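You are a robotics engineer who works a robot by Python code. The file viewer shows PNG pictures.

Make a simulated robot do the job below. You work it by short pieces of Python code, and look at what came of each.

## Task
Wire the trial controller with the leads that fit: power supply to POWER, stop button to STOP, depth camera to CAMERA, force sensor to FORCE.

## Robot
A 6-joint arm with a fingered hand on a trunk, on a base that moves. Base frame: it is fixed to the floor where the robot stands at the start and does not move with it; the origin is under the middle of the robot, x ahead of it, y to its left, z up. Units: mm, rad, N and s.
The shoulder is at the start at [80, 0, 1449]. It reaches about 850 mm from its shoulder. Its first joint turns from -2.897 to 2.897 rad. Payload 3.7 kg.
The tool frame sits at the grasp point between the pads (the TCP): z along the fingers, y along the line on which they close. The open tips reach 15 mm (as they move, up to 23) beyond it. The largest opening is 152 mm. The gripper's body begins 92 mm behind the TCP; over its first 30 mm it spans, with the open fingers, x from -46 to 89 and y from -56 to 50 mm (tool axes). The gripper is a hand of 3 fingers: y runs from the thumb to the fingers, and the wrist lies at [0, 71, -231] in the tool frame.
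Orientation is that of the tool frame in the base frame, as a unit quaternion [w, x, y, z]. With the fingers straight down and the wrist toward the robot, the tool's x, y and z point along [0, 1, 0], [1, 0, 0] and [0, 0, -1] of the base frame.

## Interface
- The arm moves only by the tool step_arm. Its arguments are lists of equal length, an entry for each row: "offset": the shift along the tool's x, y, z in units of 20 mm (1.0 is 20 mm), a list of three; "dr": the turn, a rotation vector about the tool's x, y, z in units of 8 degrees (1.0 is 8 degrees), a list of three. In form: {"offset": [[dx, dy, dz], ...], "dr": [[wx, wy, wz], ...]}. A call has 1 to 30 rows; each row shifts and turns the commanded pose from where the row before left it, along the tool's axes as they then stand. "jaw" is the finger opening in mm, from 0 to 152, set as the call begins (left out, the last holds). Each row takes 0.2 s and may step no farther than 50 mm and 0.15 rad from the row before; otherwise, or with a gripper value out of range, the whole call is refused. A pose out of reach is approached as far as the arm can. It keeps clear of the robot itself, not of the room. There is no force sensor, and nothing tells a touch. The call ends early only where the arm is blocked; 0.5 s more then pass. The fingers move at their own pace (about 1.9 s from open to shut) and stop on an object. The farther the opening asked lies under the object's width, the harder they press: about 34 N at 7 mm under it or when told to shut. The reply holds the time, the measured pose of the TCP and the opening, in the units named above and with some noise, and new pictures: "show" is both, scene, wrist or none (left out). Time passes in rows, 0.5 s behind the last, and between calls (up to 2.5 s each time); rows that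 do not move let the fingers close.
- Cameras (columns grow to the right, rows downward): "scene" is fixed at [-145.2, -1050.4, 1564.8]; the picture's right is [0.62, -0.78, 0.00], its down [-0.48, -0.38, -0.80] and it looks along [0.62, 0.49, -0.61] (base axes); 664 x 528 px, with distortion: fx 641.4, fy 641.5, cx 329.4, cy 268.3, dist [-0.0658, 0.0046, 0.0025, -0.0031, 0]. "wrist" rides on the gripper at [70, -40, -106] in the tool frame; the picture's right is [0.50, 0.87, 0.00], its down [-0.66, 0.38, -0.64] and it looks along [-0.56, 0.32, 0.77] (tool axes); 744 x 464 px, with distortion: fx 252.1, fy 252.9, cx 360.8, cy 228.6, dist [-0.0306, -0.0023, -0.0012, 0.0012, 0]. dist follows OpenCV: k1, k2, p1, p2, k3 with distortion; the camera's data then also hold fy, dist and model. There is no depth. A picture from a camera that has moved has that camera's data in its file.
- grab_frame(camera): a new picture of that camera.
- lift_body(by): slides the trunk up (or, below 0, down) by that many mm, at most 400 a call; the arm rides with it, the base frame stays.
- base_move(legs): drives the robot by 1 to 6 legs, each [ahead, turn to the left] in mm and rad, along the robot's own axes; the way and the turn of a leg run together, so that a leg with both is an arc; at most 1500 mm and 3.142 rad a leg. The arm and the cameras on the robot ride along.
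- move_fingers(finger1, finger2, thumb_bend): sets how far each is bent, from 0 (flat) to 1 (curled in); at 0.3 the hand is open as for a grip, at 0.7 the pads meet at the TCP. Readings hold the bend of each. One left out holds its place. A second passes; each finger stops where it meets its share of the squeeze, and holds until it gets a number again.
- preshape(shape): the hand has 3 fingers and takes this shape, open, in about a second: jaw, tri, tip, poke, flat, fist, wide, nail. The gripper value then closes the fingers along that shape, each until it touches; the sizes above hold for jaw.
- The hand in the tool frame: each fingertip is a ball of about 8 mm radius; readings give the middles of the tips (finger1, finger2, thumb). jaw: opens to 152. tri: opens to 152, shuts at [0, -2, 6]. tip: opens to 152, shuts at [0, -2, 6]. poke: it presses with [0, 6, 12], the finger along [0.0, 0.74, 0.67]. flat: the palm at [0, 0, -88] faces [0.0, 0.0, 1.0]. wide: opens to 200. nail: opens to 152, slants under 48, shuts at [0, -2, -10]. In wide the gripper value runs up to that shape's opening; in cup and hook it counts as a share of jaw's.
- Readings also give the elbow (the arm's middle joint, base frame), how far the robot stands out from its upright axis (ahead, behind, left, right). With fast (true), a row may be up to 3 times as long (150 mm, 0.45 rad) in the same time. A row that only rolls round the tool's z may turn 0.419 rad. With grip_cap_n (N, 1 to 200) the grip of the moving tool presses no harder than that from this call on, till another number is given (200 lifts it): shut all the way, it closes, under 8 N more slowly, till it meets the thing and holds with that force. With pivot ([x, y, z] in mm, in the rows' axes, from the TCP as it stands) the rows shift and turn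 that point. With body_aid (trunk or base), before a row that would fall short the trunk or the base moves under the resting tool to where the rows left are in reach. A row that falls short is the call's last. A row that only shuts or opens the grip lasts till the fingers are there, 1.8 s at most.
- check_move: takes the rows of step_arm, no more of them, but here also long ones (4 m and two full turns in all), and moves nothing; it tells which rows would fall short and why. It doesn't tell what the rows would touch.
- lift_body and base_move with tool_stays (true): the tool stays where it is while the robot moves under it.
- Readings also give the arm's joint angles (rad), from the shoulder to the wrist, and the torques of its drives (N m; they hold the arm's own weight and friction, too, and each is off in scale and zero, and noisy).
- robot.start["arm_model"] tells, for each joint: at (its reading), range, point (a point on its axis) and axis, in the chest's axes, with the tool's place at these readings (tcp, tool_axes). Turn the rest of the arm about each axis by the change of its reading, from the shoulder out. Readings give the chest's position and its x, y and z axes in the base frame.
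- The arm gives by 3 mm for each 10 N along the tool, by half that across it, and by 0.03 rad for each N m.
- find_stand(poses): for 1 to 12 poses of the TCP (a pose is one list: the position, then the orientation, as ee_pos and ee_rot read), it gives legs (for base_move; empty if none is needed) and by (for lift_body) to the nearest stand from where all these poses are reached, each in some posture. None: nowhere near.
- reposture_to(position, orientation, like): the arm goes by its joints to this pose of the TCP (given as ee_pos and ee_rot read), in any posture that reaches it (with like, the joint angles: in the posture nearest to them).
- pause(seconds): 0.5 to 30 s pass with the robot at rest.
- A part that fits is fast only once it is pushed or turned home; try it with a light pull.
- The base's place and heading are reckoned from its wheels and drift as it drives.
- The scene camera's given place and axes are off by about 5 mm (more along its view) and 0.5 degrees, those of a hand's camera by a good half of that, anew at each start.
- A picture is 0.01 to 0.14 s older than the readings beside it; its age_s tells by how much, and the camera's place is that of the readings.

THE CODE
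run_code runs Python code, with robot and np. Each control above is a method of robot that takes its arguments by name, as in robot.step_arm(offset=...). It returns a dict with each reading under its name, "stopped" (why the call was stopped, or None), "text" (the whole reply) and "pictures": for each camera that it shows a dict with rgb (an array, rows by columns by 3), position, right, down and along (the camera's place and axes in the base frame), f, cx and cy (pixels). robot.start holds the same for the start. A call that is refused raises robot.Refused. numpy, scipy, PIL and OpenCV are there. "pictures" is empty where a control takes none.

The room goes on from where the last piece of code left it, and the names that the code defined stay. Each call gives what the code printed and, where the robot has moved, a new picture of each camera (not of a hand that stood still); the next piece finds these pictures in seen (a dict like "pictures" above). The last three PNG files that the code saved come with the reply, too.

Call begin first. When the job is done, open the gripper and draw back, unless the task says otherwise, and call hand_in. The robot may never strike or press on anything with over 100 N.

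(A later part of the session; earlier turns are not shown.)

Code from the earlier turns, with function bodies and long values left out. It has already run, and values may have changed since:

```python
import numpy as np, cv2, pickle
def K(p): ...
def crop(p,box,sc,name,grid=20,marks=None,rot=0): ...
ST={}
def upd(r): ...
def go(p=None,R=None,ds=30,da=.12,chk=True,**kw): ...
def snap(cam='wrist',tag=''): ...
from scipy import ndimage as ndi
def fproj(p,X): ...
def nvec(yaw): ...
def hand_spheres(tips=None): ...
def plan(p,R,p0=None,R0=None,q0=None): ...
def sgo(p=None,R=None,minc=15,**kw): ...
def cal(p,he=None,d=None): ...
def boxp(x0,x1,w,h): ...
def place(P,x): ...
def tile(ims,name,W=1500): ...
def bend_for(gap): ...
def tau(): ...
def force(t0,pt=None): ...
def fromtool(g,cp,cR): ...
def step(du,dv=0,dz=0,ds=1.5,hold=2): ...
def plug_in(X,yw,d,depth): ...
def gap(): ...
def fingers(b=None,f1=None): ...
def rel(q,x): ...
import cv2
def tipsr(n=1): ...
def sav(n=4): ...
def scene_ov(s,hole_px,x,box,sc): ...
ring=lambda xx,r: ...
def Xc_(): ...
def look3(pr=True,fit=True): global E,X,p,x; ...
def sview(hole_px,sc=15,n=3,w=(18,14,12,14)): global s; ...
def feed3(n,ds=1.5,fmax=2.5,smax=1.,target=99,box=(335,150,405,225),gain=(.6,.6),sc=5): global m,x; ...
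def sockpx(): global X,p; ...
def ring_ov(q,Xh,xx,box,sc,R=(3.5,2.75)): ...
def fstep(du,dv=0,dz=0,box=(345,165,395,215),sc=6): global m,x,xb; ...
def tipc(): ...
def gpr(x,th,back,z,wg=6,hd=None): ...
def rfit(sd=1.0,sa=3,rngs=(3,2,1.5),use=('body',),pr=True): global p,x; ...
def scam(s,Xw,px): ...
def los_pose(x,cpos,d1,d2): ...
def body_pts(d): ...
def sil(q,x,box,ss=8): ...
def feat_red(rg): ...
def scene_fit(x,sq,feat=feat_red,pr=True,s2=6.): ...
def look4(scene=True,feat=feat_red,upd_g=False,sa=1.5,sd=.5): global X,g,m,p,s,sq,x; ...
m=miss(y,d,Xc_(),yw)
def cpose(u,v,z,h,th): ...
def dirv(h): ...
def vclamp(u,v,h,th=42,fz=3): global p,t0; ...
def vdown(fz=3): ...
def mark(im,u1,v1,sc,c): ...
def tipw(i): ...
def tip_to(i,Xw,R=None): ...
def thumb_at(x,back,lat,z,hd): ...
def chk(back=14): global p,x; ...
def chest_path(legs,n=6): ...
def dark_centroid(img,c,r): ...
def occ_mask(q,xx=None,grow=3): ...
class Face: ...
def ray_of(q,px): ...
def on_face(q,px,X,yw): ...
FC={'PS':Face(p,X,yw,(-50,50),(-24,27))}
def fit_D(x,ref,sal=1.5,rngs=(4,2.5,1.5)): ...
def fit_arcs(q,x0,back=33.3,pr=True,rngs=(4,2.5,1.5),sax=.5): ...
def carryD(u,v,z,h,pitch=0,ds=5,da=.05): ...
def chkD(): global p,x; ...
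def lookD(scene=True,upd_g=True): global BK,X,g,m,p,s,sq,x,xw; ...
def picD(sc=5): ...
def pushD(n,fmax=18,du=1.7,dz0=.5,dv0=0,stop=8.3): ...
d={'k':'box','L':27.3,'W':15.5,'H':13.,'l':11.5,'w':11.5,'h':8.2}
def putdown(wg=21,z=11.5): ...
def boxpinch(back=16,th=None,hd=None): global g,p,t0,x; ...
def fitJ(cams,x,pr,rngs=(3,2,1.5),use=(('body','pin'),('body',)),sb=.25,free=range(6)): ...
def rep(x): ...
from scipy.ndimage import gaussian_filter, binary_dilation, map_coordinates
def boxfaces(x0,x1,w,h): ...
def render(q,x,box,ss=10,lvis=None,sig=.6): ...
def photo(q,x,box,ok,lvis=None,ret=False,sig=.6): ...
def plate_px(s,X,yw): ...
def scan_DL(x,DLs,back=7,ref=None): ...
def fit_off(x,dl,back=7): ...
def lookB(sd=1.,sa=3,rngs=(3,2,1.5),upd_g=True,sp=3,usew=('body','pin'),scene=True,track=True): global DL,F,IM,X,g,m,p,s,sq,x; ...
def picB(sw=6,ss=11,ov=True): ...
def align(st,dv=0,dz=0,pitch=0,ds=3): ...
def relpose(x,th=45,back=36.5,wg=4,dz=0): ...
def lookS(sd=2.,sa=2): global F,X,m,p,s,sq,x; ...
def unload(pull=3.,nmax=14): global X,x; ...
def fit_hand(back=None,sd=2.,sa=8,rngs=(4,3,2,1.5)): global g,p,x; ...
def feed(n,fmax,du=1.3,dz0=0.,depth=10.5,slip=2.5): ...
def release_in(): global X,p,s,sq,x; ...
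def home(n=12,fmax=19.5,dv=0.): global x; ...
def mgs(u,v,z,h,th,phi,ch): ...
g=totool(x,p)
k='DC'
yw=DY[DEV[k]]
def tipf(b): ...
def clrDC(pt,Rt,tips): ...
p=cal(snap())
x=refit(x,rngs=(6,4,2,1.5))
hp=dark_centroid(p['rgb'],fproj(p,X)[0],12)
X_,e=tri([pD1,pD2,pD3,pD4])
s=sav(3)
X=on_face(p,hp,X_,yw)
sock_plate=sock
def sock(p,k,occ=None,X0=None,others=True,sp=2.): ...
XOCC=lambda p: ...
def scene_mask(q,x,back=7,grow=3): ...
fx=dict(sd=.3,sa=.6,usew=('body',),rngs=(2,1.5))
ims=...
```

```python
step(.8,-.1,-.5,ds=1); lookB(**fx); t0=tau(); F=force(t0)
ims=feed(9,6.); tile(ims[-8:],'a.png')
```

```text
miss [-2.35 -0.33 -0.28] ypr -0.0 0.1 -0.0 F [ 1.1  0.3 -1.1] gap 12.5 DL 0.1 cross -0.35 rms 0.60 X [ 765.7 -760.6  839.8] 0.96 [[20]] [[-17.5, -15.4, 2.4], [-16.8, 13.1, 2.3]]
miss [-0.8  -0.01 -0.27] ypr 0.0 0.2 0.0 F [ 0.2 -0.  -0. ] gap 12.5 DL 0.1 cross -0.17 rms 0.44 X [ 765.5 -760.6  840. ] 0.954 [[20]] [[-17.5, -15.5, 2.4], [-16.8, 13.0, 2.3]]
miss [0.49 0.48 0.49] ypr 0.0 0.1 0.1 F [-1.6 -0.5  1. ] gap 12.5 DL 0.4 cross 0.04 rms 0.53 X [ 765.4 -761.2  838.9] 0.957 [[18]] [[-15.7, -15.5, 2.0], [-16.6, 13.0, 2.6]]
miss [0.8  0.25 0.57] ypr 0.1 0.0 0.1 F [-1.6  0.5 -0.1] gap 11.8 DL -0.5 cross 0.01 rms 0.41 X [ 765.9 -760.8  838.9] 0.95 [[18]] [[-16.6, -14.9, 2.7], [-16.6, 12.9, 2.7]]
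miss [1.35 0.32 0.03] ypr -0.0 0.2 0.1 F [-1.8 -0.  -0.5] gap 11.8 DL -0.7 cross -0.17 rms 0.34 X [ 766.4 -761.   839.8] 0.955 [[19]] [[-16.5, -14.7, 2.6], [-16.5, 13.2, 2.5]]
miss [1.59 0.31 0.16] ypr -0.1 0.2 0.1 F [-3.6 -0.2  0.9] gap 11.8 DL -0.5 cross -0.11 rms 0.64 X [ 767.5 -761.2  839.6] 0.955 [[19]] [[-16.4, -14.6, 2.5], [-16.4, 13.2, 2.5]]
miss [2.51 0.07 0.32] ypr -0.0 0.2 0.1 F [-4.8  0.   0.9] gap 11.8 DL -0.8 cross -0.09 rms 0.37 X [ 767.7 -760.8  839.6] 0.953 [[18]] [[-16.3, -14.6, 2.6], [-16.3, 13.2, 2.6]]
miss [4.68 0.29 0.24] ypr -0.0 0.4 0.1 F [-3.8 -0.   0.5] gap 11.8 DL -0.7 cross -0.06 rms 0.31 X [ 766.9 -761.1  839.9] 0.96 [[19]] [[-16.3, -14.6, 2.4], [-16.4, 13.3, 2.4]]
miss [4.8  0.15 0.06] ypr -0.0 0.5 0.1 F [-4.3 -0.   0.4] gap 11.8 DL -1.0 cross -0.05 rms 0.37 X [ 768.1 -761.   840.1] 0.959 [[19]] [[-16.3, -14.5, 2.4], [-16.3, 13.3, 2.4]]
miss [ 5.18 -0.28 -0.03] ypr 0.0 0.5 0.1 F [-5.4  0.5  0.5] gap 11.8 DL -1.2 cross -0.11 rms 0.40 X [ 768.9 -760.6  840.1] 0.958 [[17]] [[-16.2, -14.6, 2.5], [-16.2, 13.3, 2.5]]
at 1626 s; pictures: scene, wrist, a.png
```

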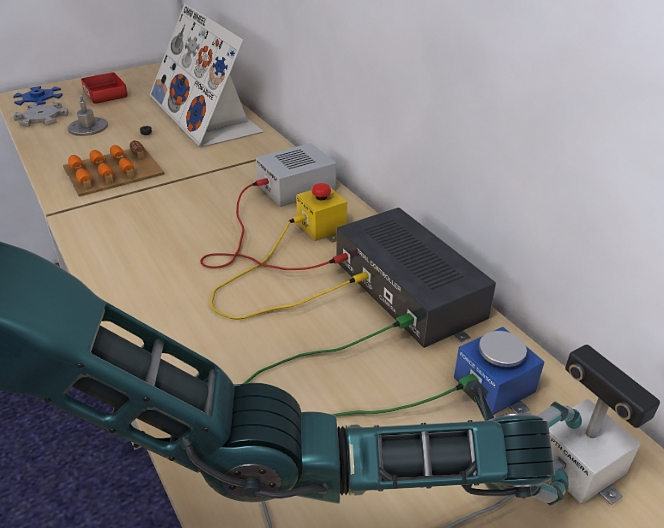

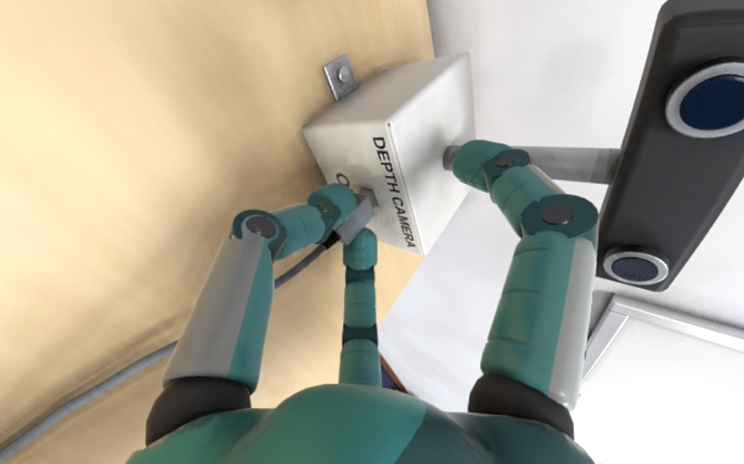

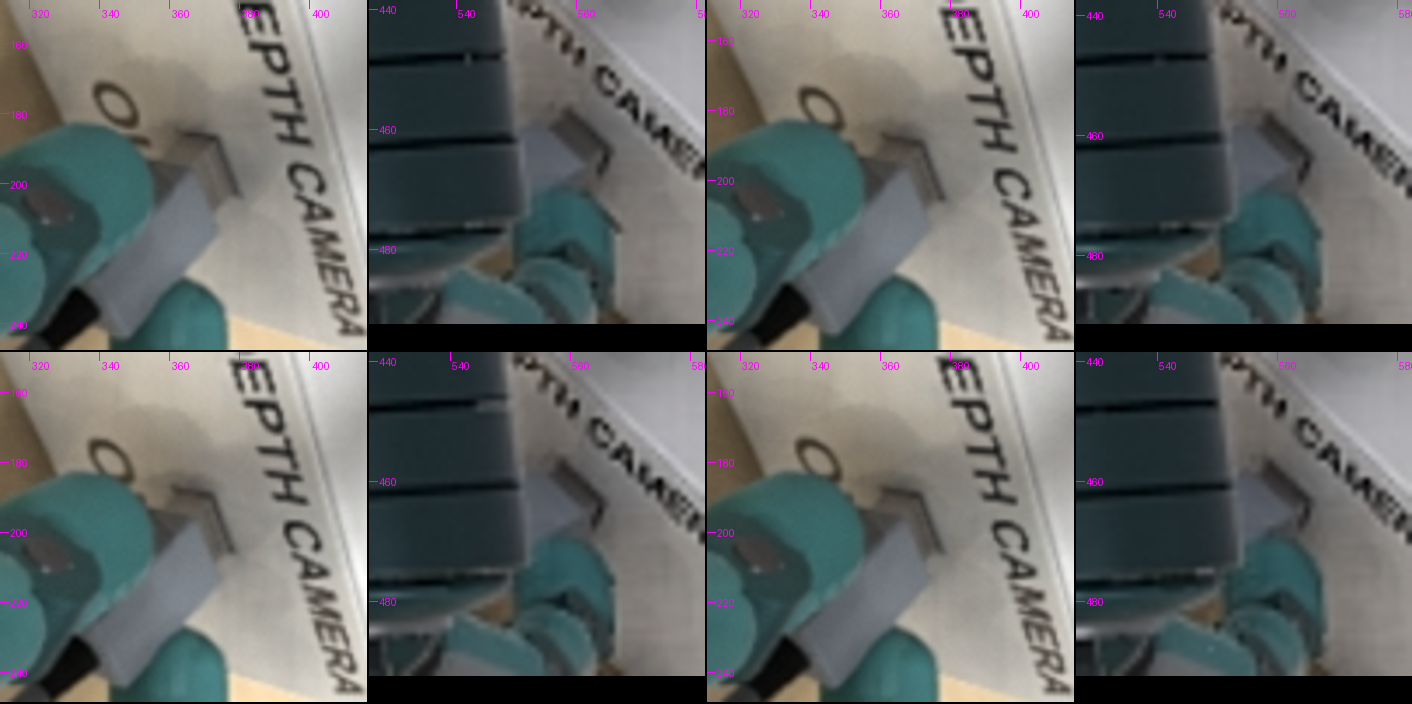

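```python
print(clrDC(ST['cp'],ST['cR'],None))
ims=feed(3,8.,du=1.4,dz0=.15,depth=6.8,slip=1.5); print(clrDC(ST['cp'],ST['cR'],None)); tile(ims[-8:],'a.png')
```

```text
[16, 11, 33]
miss [ 5.68 -0.39  0.08] ypr 0.2 0.5 0.1 F [-7.   0.2  0.9] gap 11.8 DL -1.4 cross -0.03 rms 0.42 X [ 769.3 -760.5  840.1] 0.957 [[18]] [[-15.8, -14.4, 2.6], [-15.7, 13.4, 2.5]]
miss [ 6.59 -1.32 -0.25] ypr 0.3 0.4 0.2 F [-4.5  0.1  0.5] gap 10.6 DL -2.8 cross -0.11 rms 0.38 X [ 768.2 -759.9  840. ] 0.958 [[14]] [[-14.2, -14.0, 3.1], [-14.1, 12.6, 2.5]]
[16, 8, 30]
at 1628 s; pictures: scene, wrist, a.png
```

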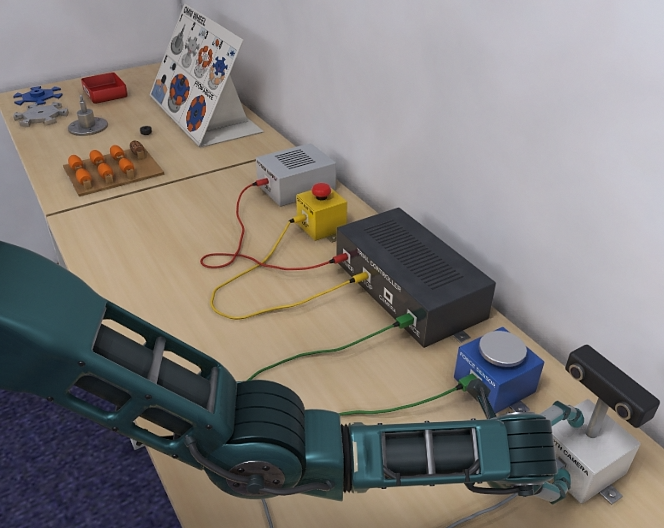

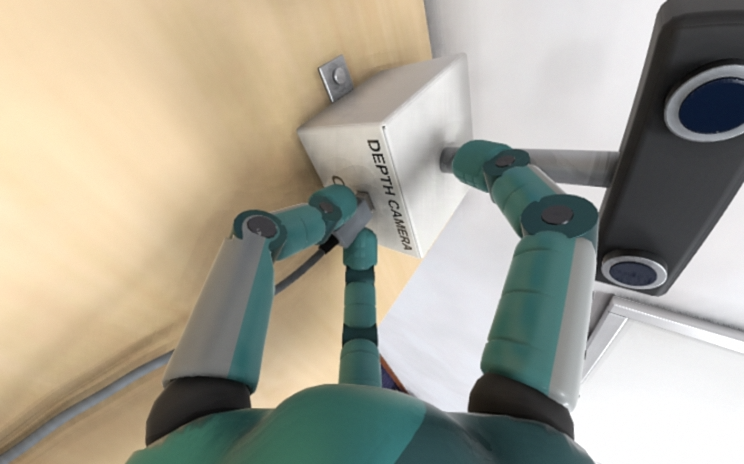

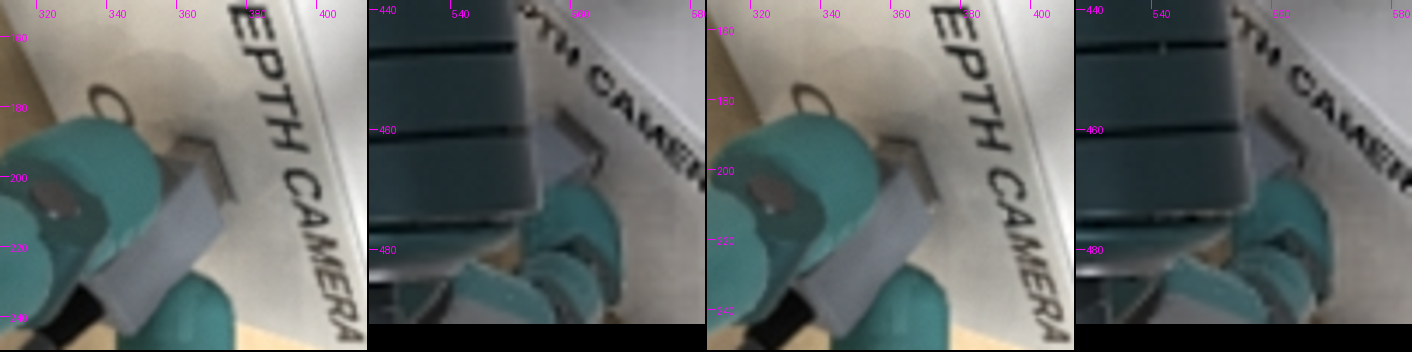

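```python
XOCC=lambda p: x
for i in range(4):
    step(-1.3,0,-.1,ds=1); F_=force(t0); print(F_,end=' ')
    if F_[0]>-1.8: break
X=X-nvec(yw)*1.3*(i+1)*.85; DL=0
fingers(bend_for(24)); go(hold=1,grip_cap_n=200); print(gap(),force(t0))
x=plug_in(Xc_(),yw,d,5.7); lookS(sd=2.5); ims=picB(5,9)
pt,Rt=relpose(x,th=49); print(plan(pt,Rt),clrDC(pt,Rt,None),clrDC(pt+nvec(yw)*12,Rt,None))
if m[0]>4:
    sgo(pt,Rt,ds=4,da=.05,minc=3,hold=2); fingers(bend_for(15)); t0=tau(); lookS(); ims+=picB(5,9)
tile(ims,'a.png',W=1100)
```

```text
[-4.4  0.2  0.9] [-2.1 -0.6 -0.6] [ 0.2 -0.4  0.2] 25.6 [ 0.8  0.1 -0.6]
depth 6.1 resid [ 0.1 -0.1] dl 0.3 ypr 0.7 -1.2 0.0 F [ 0.8  0.1 -0.6] gap 25.6 0.945 [[55]] [[-17.2, -19.0, 3.4], [-20.3, 21.9, -3.5]]
(np.float64(0.45649775443536234), np.float64(6.138816041734685), array([ 0.529,  0.649,  0.   ,  0.932,  0.73 , -1.551,  0.238])) [13, 28, 46] [13, 16, 38]
depth 6.2 resid [ 0.2 -0.1] dl -0.1 ypr 0.9 -0.5 0.1 F [0. 0. 0.] gap 15.0 0.961 [[66]] [[-38.4, -15.1, -2.5], [-38.0, 16.0, -2.5]]
at 1635 s; pictures: scene, wrist, a.png
```

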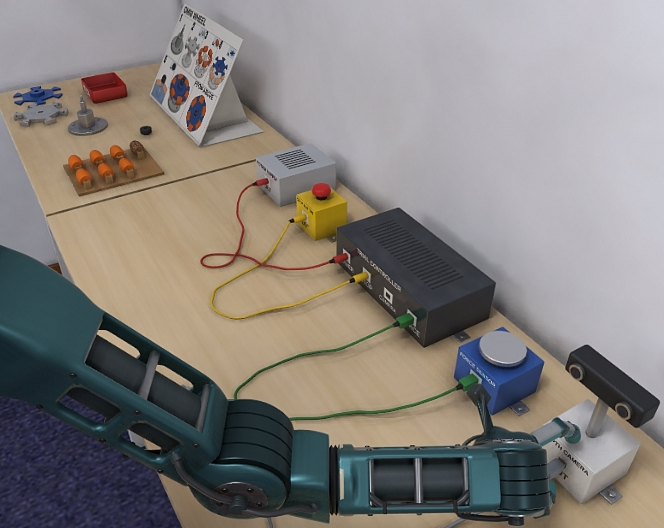

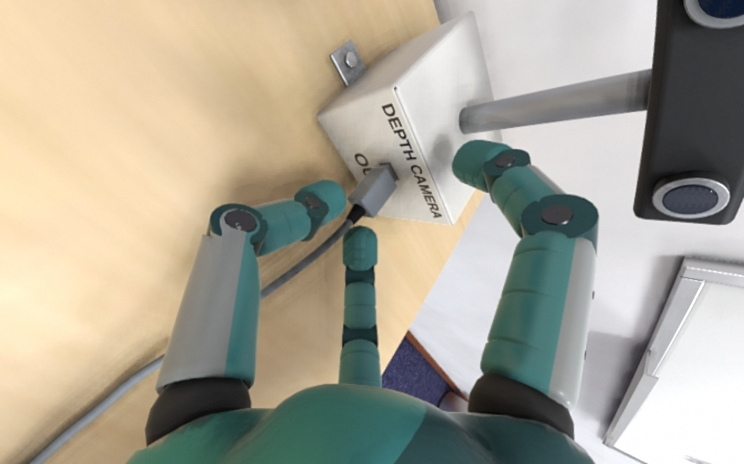

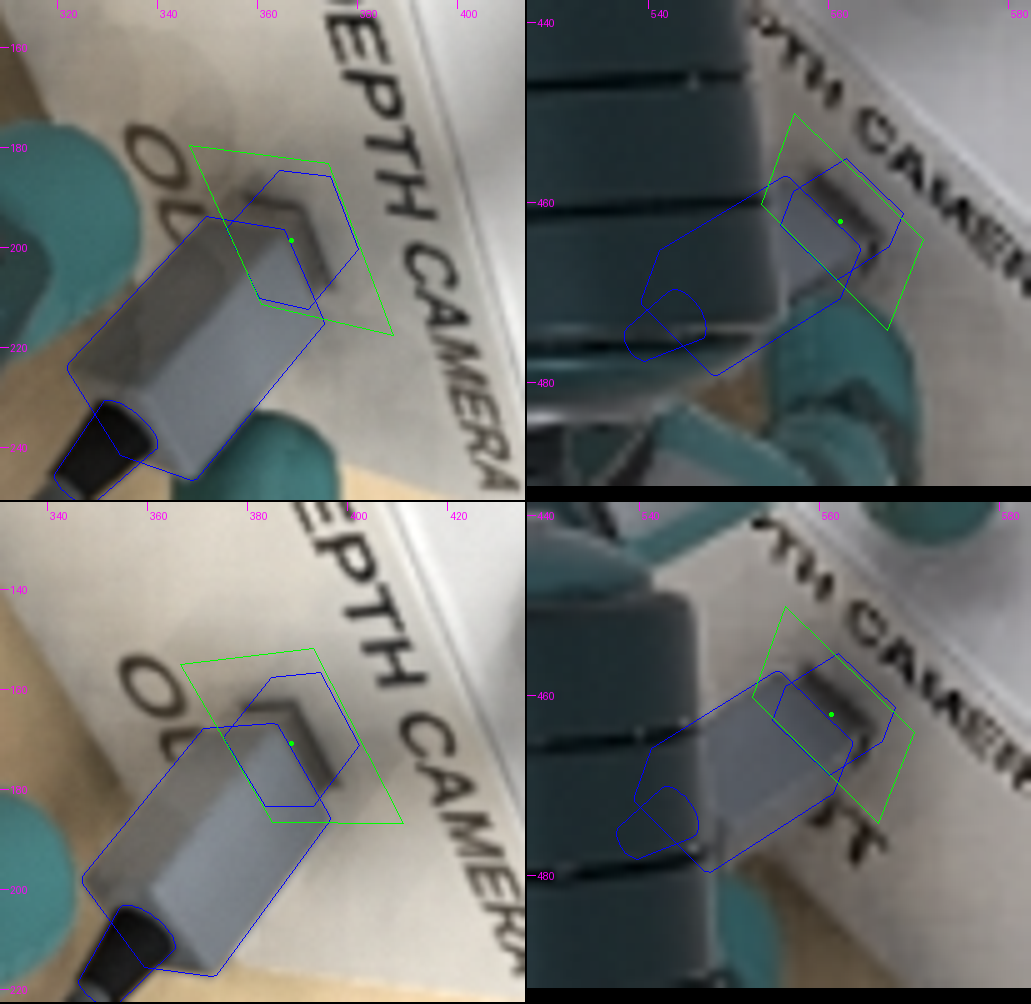

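```python
step(.7,0,-.8,ds=1); go(hold=1,grip_cap_n=12); fingers(.73); upd(robot.pause(seconds=1)); print(tipsr()); lookS(); ims=picB(3.5,6,False)
if 1<gap()<6: ims+=home(13,18.5)
tile(ims[-12:],'a.png')
```

```text
([(61.8, -0.1, 6.5), (13.5, 0.0, 6.0), (3.1, -0.5, 2.6)], [0.42, 0.67, 0.73])
depth 5.9 resid [ 0.1 -0. ] dl 0.8 ypr 1.5 -0.1 -0.0 F [-1.5  2.2 -0.8] gap -0.7 0.95 [[54]] [[-37.2, -10.2, -1.9], [-36.2, 3.9, 4.0]]
at 1639 s; pictures: scene, wrist, a.png
```

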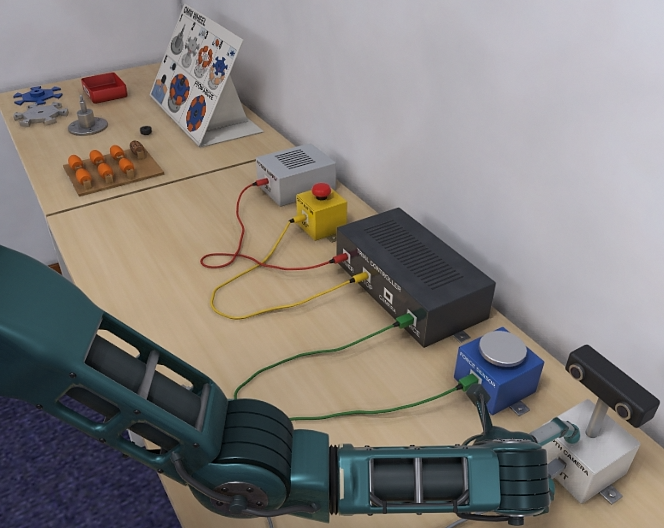

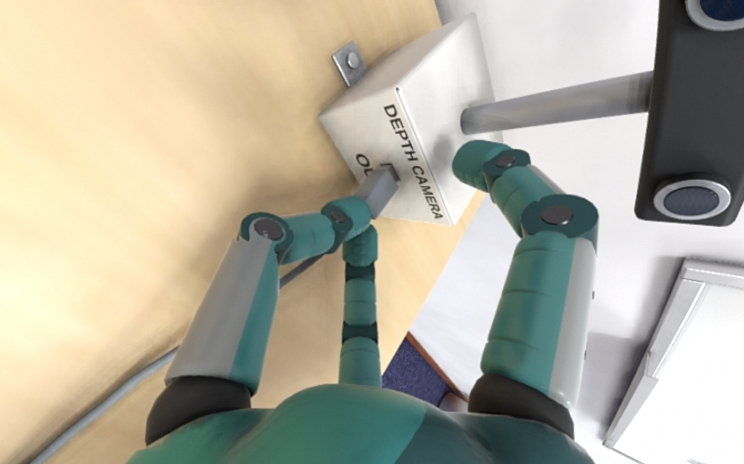

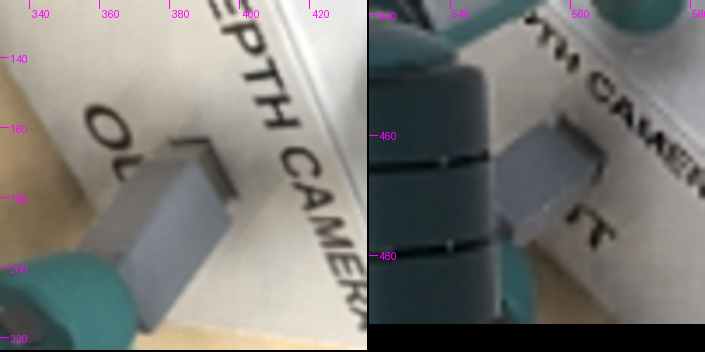

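```python
fingers(bend_for(15)); go(hold=1,grip_cap_n=200); fingers(bend_for(15)); lookS()
step(.3,.5,-1.8,ds=1); lookS(); go(hold=1,grip_cap_n=12); fingers(.72); upd(robot.pause(seconds=1)); print(tipsr()); lookS(); ims=picB(5,8,False)
tile(ims,'a.png')
```

```text
depth 5.9 resid [ 0.1 -0. ] dl -0.1 ypr 1.4 0.2 0.1 F [ 0.7  0.3 -0.5] gap 13.4 0.957 [[63]] [[-37.5, -13.7, -2.3], [-37.6, 15.7, -1.6]]
depth 6.0 resid [ 0.1 -0.1] dl 0.1 ypr 1.7 0.3 0.0 F [ 0.8  0.4 -0.9] gap 13.4 0.958 [[69]] [[-36.7, -12.4, -4.1], [-36.7, 16.9, -3.4]]
([(61.8, -0.1, 6.5), (15.3, -0.7, 7.6), (2.9, -0.6, 3.2)], [0.42, 0.65, 0.73])
depth 5.8 resid [-0.1  0. ] dl 0.9 ypr 0.8 0.1 -0.1 F [-1.4  1.8 -0.1] gap 1.2 0.953 [[55]] [[-35.1, -11.9, -4.6], [-34.8, 4.0, 2.2]]
at 1645 s; pictures: scene, wrist, a.png
```

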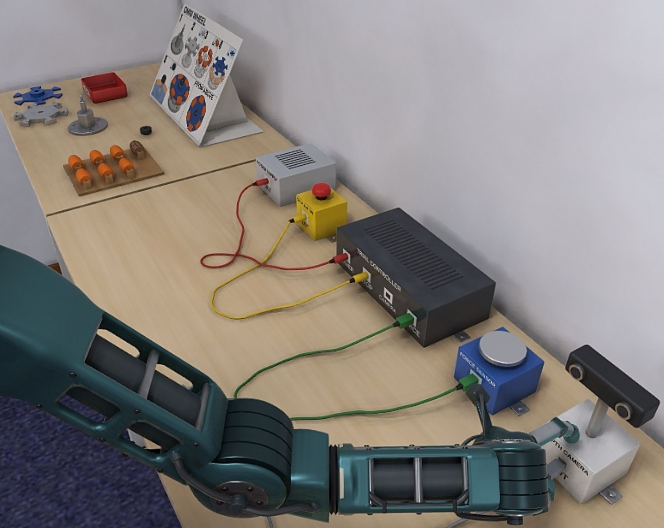

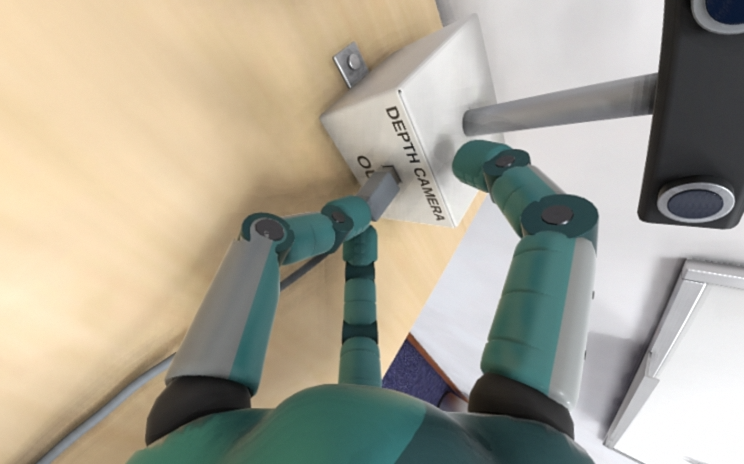

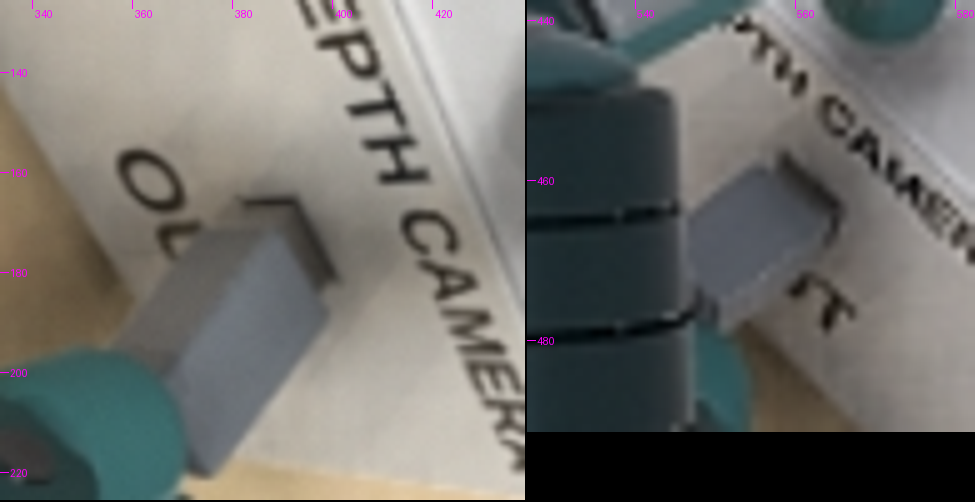

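```python
ims=home(6,12.); tile(ims[-12:],'a.png')
```

```text
depth 5.9 resid [-0.1  0. ] dl 1.3 ypr 0.4 -0.1 -0.0 F [-2.9  2.1 -1.5] gap 1.5 0.954 [[54]] [[-34.8, -12.0, -4.8], [-34.2, 3.9, 2.4]]
depth 7.8 resid [-4.8  3.1] dl 3.7 ypr 1.6 -0.2 0.1 F [-3.6 -0.   1. ] gap -0.2 0.902 [[23]] [[-34.0, -4.0, -4.6], [-33.5, 11.8, -3.9]]
at 1647 s; pictures: scene, wrist, a.png
```

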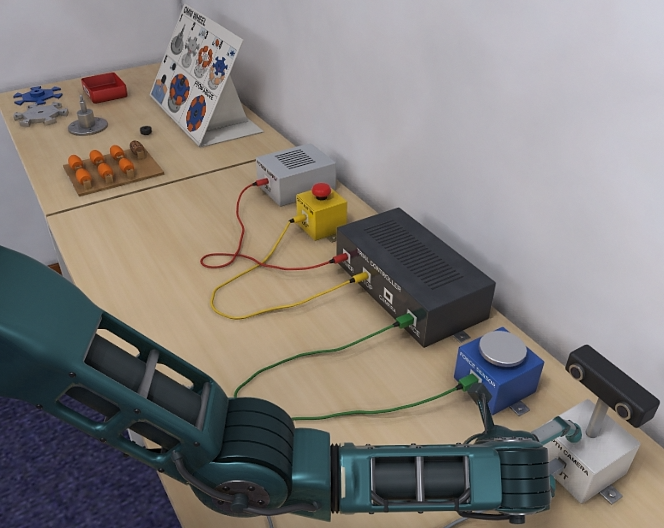

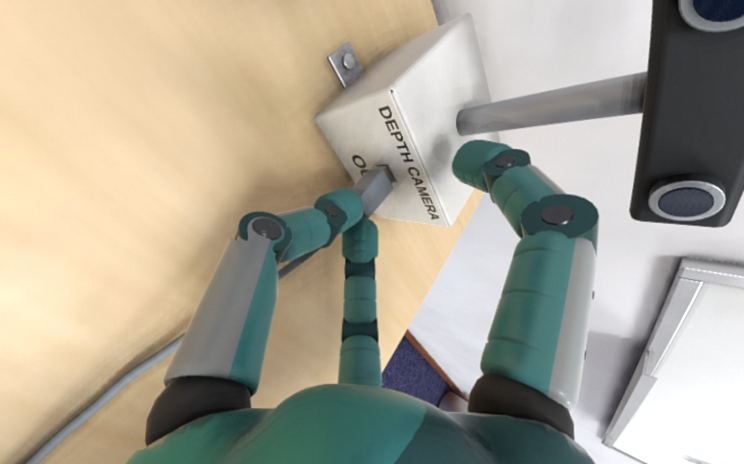

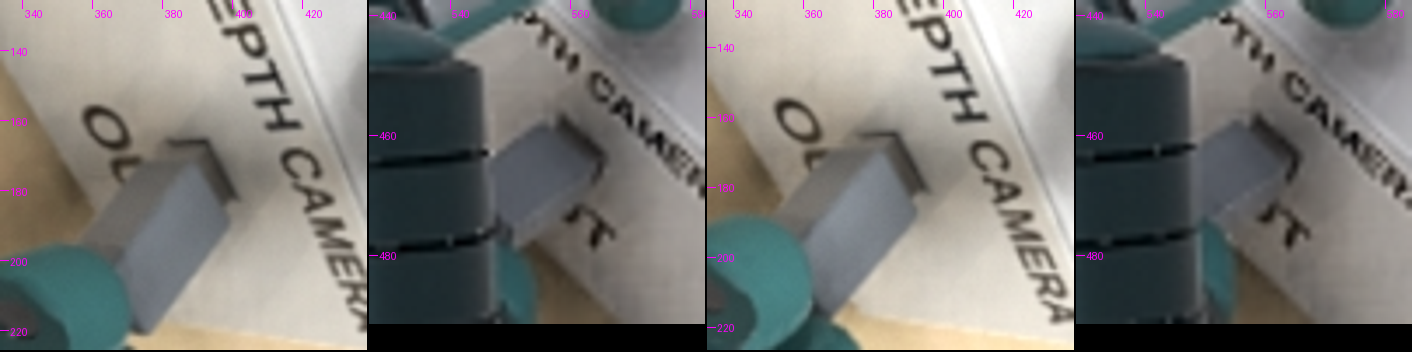

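```python
p=cal(snap()); X,n=sock(p,k,None,X0=X,sp=4); x=plug_in(X,yw,d,6.); X,n=sock(p,k,None,X0=X,sp=4); x=plug_in(X,yw,d,6.); lookS(sd=1.5); print(tipsr())
tile(picB(6,10)+[crop(p,(260,150,420,300),5,None),crop(s,(480,430,600,528),7,None)],'a.png',W=1700)
```

```text
depth 5.9 resid [-0.  0.] dl -0.0 ypr -1.6 1.1 -0.1 F [-3.6 -0.   1. ] gap -0.2 0.958 [[48]] [[-33.9, -9.6, 2.1], [-34.2, 6.2, 2.8]]
([(61.8, -0.1, 6.5), (9.7, 0.4, 6.3), (8.9, -0.2, 5.9)], [0.42, 0.69, 0.7])
at 1647 s; pictures: a.png
```

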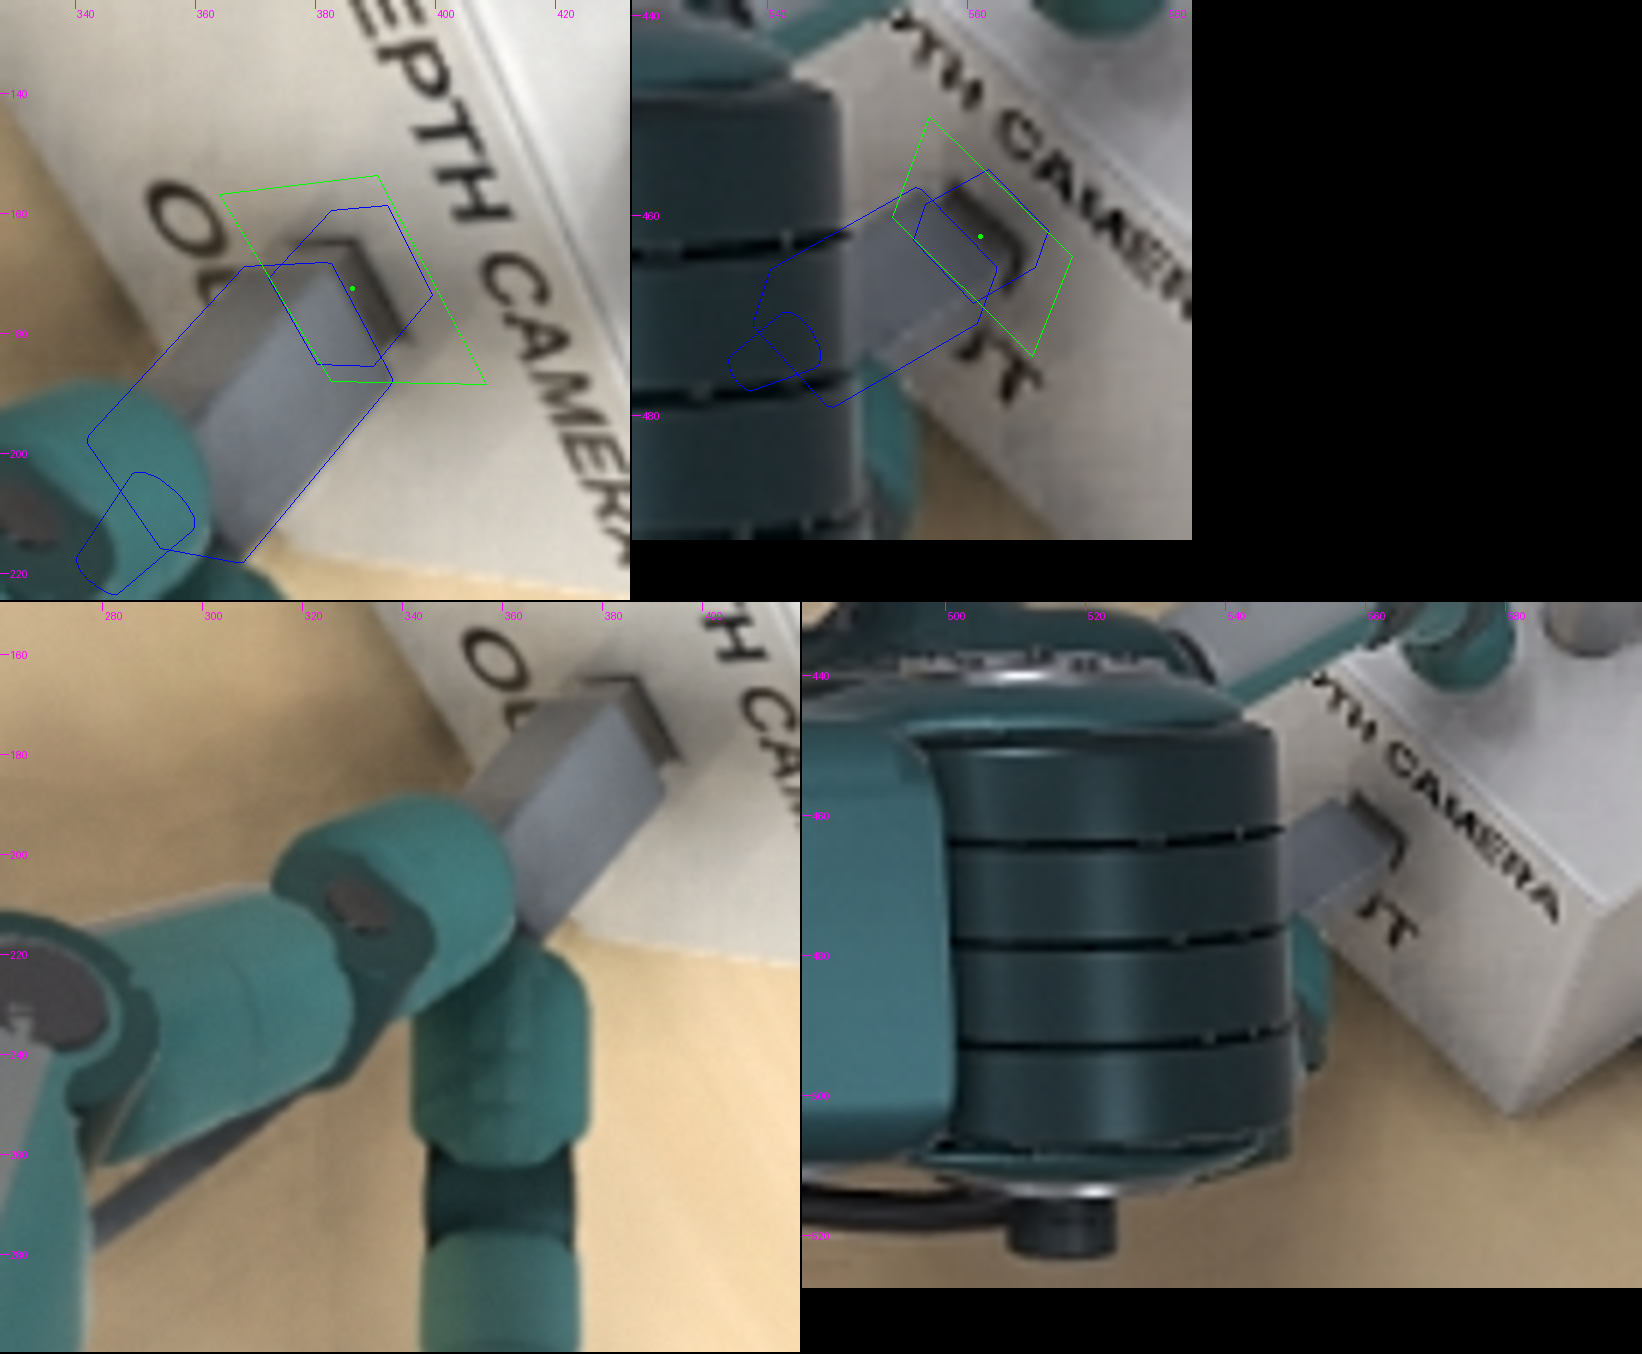

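```python
def home2(n=12,fmax=18.5,zt=1.5):
    global x
    ims=[]
    for i in range(n):
        r_=np.array(rel(p,x)).mean(0)
        step(1.6,np.clip(F[1]*.15-r_[1]*.15,-.4,.4),np.clip(.25+(zt-r_[2])*.25+np.clip(F[2],-3,3)*.05,-.4,.5),ds=1); x[:3]+=nvec(yw)*(1.1 if F[0]<-2 else .4); lookS(); ims+=picB(3.5,6,False)
        r_=np.array(rel(p,x))
        if F[0]<-fmax or gap()>7 or r_[:,2].max()>5.5 or abs(m[1])>1.5: break
    return ims
ims=home2(11); tile(ims[-12:],'a.png')
```

```text
depth 5.8 resid [-0.  0.] dl -0.1 ypr -2.1 0.6 -0.1 F [-6.8  0.2  0.6] gap 0.9 0.955 [[49]] [[-34.0, -11.7, 0.1], [-34.3, 4.7, 4.0]]
depth 5.8 resid [-0.  0.] dl 0.0 ypr -2.8 0.4 -0.2 F [-10.1   0.8   1.3] gap 0.9 0.946 [[48]] [[-33.6, -12.0, -0.5], [-34.1, 4.4, 3.4]]
depth 5.8 resid [-0.  0.] dl 0.3 ypr -3.3 0.6 -0.3 F [-13.1  -0.4   0.9] gap 0.9 0.943 [[47]] [[-33.3, -11.9, -0.7], [-33.9, 4.6, 3.3]]
depth 6.0 resid [-0.  0.] dl 0.3 ypr -3.5 0.6 -0.2 F [-13.9  -0.2  -0.8] gap 0.8 0.939 [[48]] [[-34.3, -11.5, -1.2], [-33.9, 4.7, 3.3]]
depth 6.6 resid [-0.2  0.1] dl 0.8 ypr -4.3 0.8 -0.5 F [-17.5   0.9   2.4] gap 0.3 0.952 [[48]] [[-32.0, -12.0, -0.8], [-32.4, 3.7, 3.3]]
depth 6.2 resid [-0.2  0.1] dl 0.4 ypr -5.3 0.6 -0.4 F [-19.3   1.    2.2] gap 0.3 0.951 [[46]] [[-31.7, -12.1, -0.9], [-32.4, 3.7, 3.2]]
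at 1652 s; pictures: scene, wrist, a.png
```

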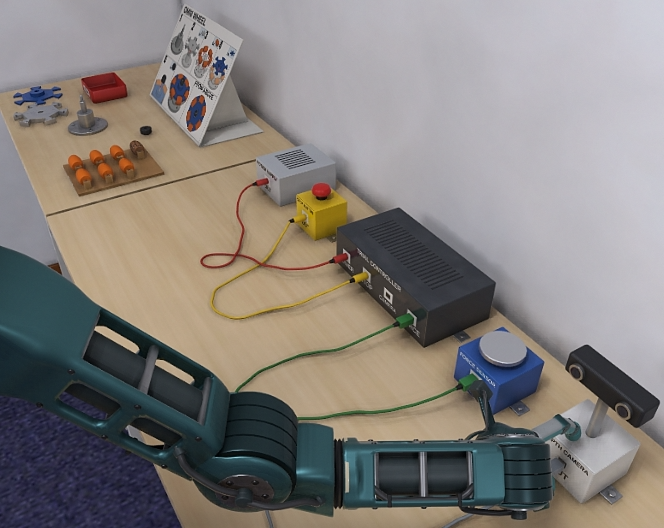

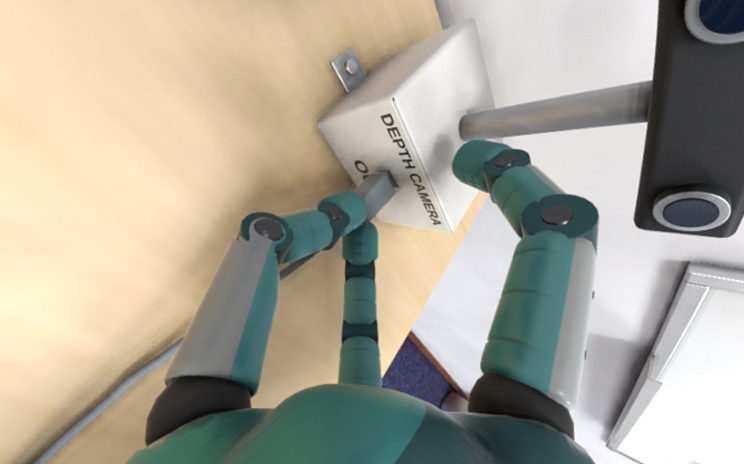

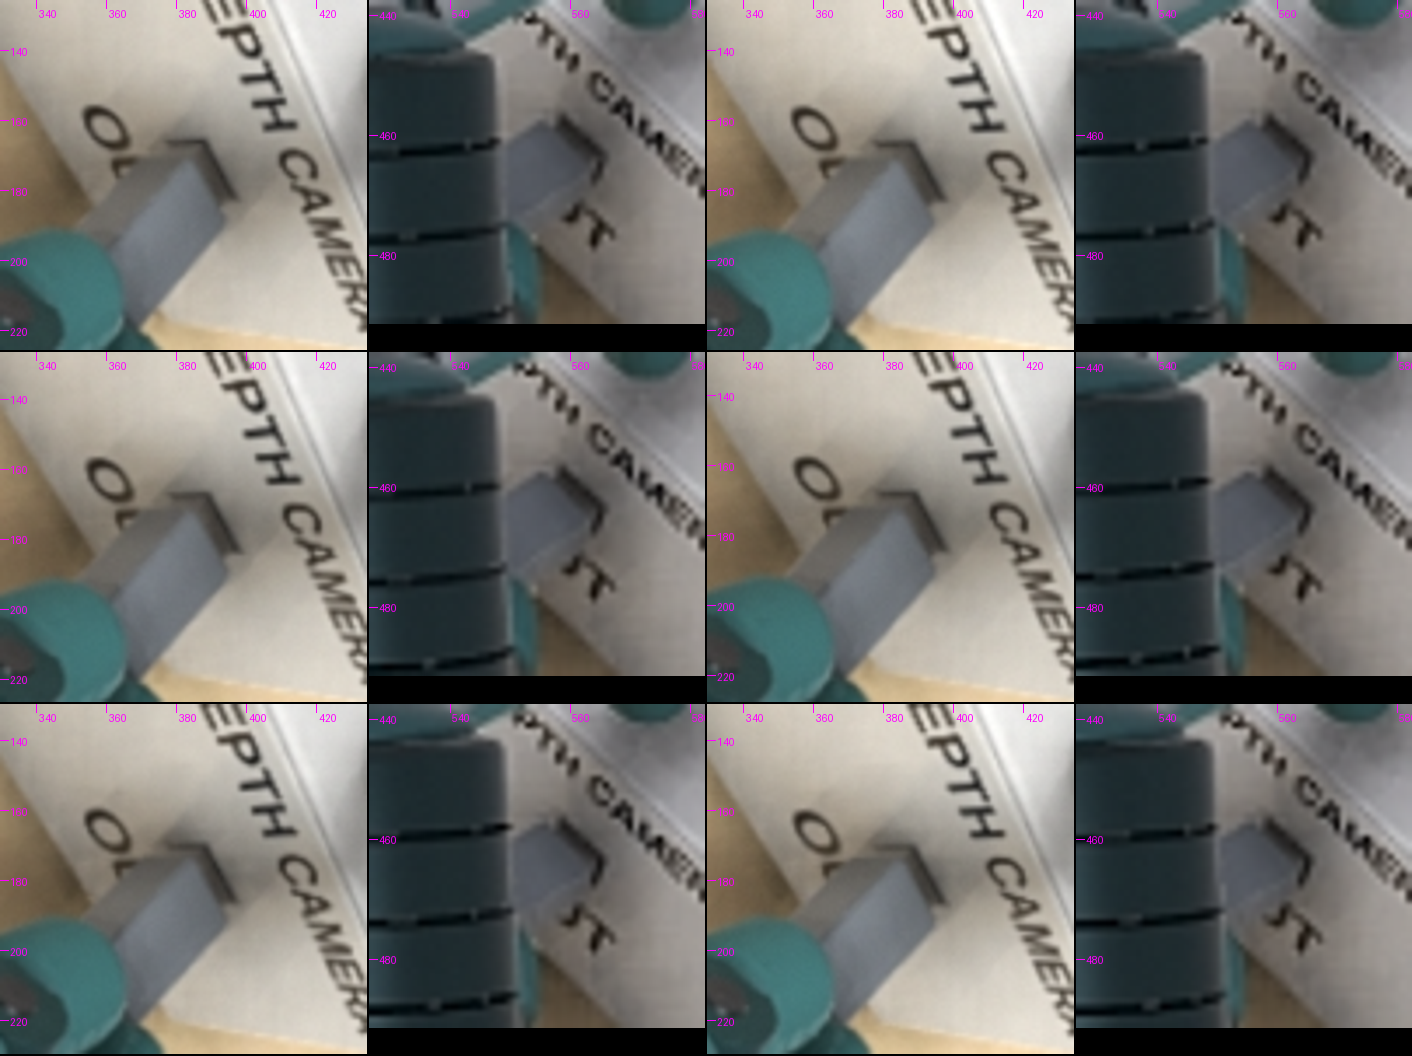

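```python
ims=[]
for du,dv,dz in ((-1.7,-.8,-.1),(-1.7,-.8,0),(-1.2,-.8,0),(0,-.8,0)):
    step(du,dv,dz,ds=1); x[:3]+=nvec(yw)*du*.8; X=X+nvec(yw)*du*.8; lookS(); ims+=picB(3.5,6,False)
    if np.degrees(x[3]-yw)>-.5: break
tile(ims,'a.png')
```

```text
depth 6.7 resid [-0.2  0.1] dl 1.0 ypr -4.7 0.9 -0.4 F [-16.5   1.9   1.6] gap 0.3 0.957 [[45]] [[-31.8, -12.0, -0.7], [-32.3, 3.8, 3.4]]
depth 6.7 resid [-0.2  0.1] dl 1.2 ypr -4.5 0.9 -0.5 F [-12.5   2.2   1.1] gap 0.3 0.962 [[46]] [[-31.8, -12.0, -0.7], [-32.2, 3.8, 3.5]]
depth 6.8 resid [-0.2  0.1] dl 1.1 ypr -4.1 0.9 -0.4 F [-11.6   3.1   1.2] gap 0.3 0.962 [[46]] [[-31.9, -12.0, -0.5], [-32.3, 3.7, 3.6]]
depth 6.8 resid [-0.2  0.1] dl 1.2 ypr -3.7 0.8 -0.5 F [-11.    3.9   1.5] gap 0.1 0.965 [[46]] [[-32.0, -12.2, -0.6], [-31.3, 3.4, 3.3]]
at 1656 s; pictures: scene, wrist, a.png
```

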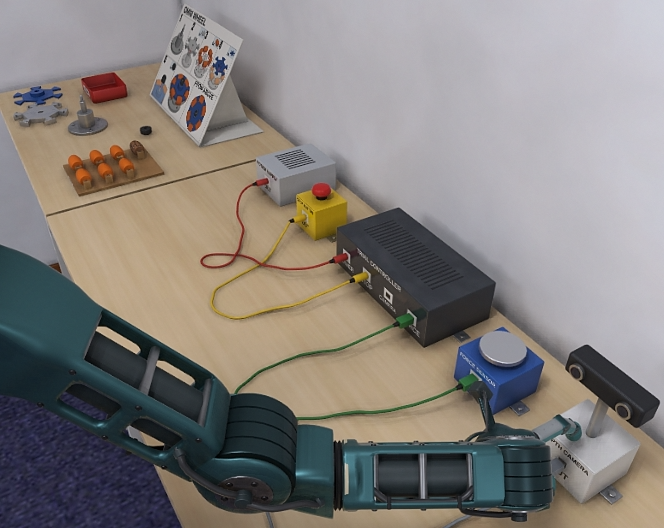

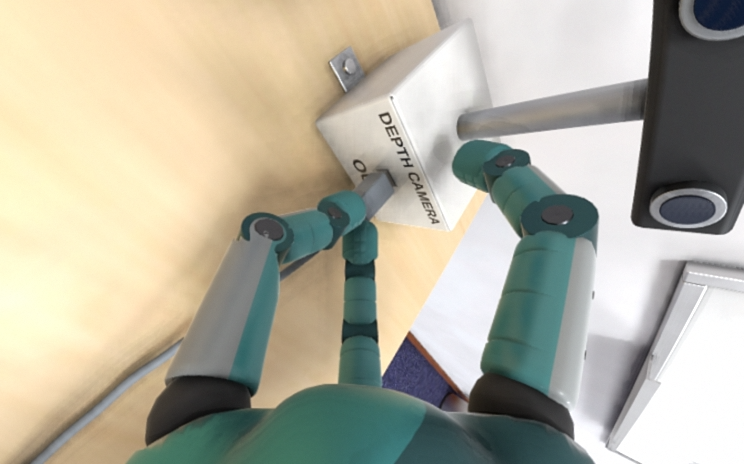

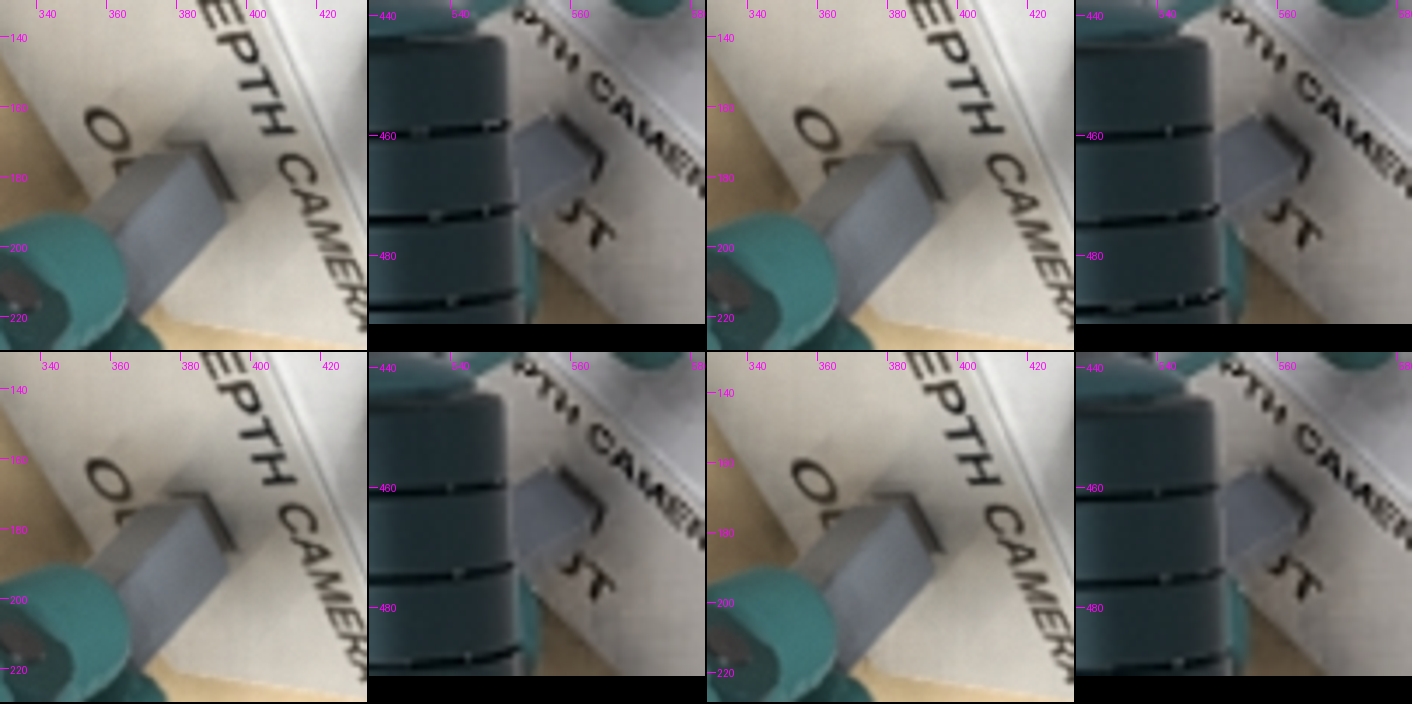

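```python
for i in range(8):
    F_=force(t0); step(-1.6,np.clip(F_[1]*.25,-.8,.8),-.1,ds=1); x[:3]-=nvec(yw)*1.3; X=X-nvec(yw)*1.3; F_=force(t0); print(F_,end=' ')
    if F_[0]>-1.5: break
fingers(bend_for(16)); go(hold=1,grip_cap_n=200); fingers(bend_for(16))
p=cal(snap()); X,n=sock(p,k,None,X0=X,sp=4); x=plug_in(X,yw,d,6.5); X,n=sock(p,k,None,X0=X,sp=4); x=plug_in(X,yw,d,6.5); lookS(sd=1.5)
tile(picB(6,10)+[crop(p,(260,150,420,300),5,None)],'a.png',W=1300)
```

```text
[-8.   3.   1.5] [-6.9  1.9  1.4] [-4.   1.2  1.9] [-2.9  1.5  2.2] [2.6 0.3 0.9] depth 7.1 resid [-0.  0.] dl 0.0 ypr -2.1 0.9 -0.2 F [ 0.9  0.5 -1. ] gap 18.4 0.968 [[68]] [[-37.8, -17.1, -1.6], [-39.7, 17.3, -1.3]]
at 1663 s; pictures: scene, wrist, a.png
```

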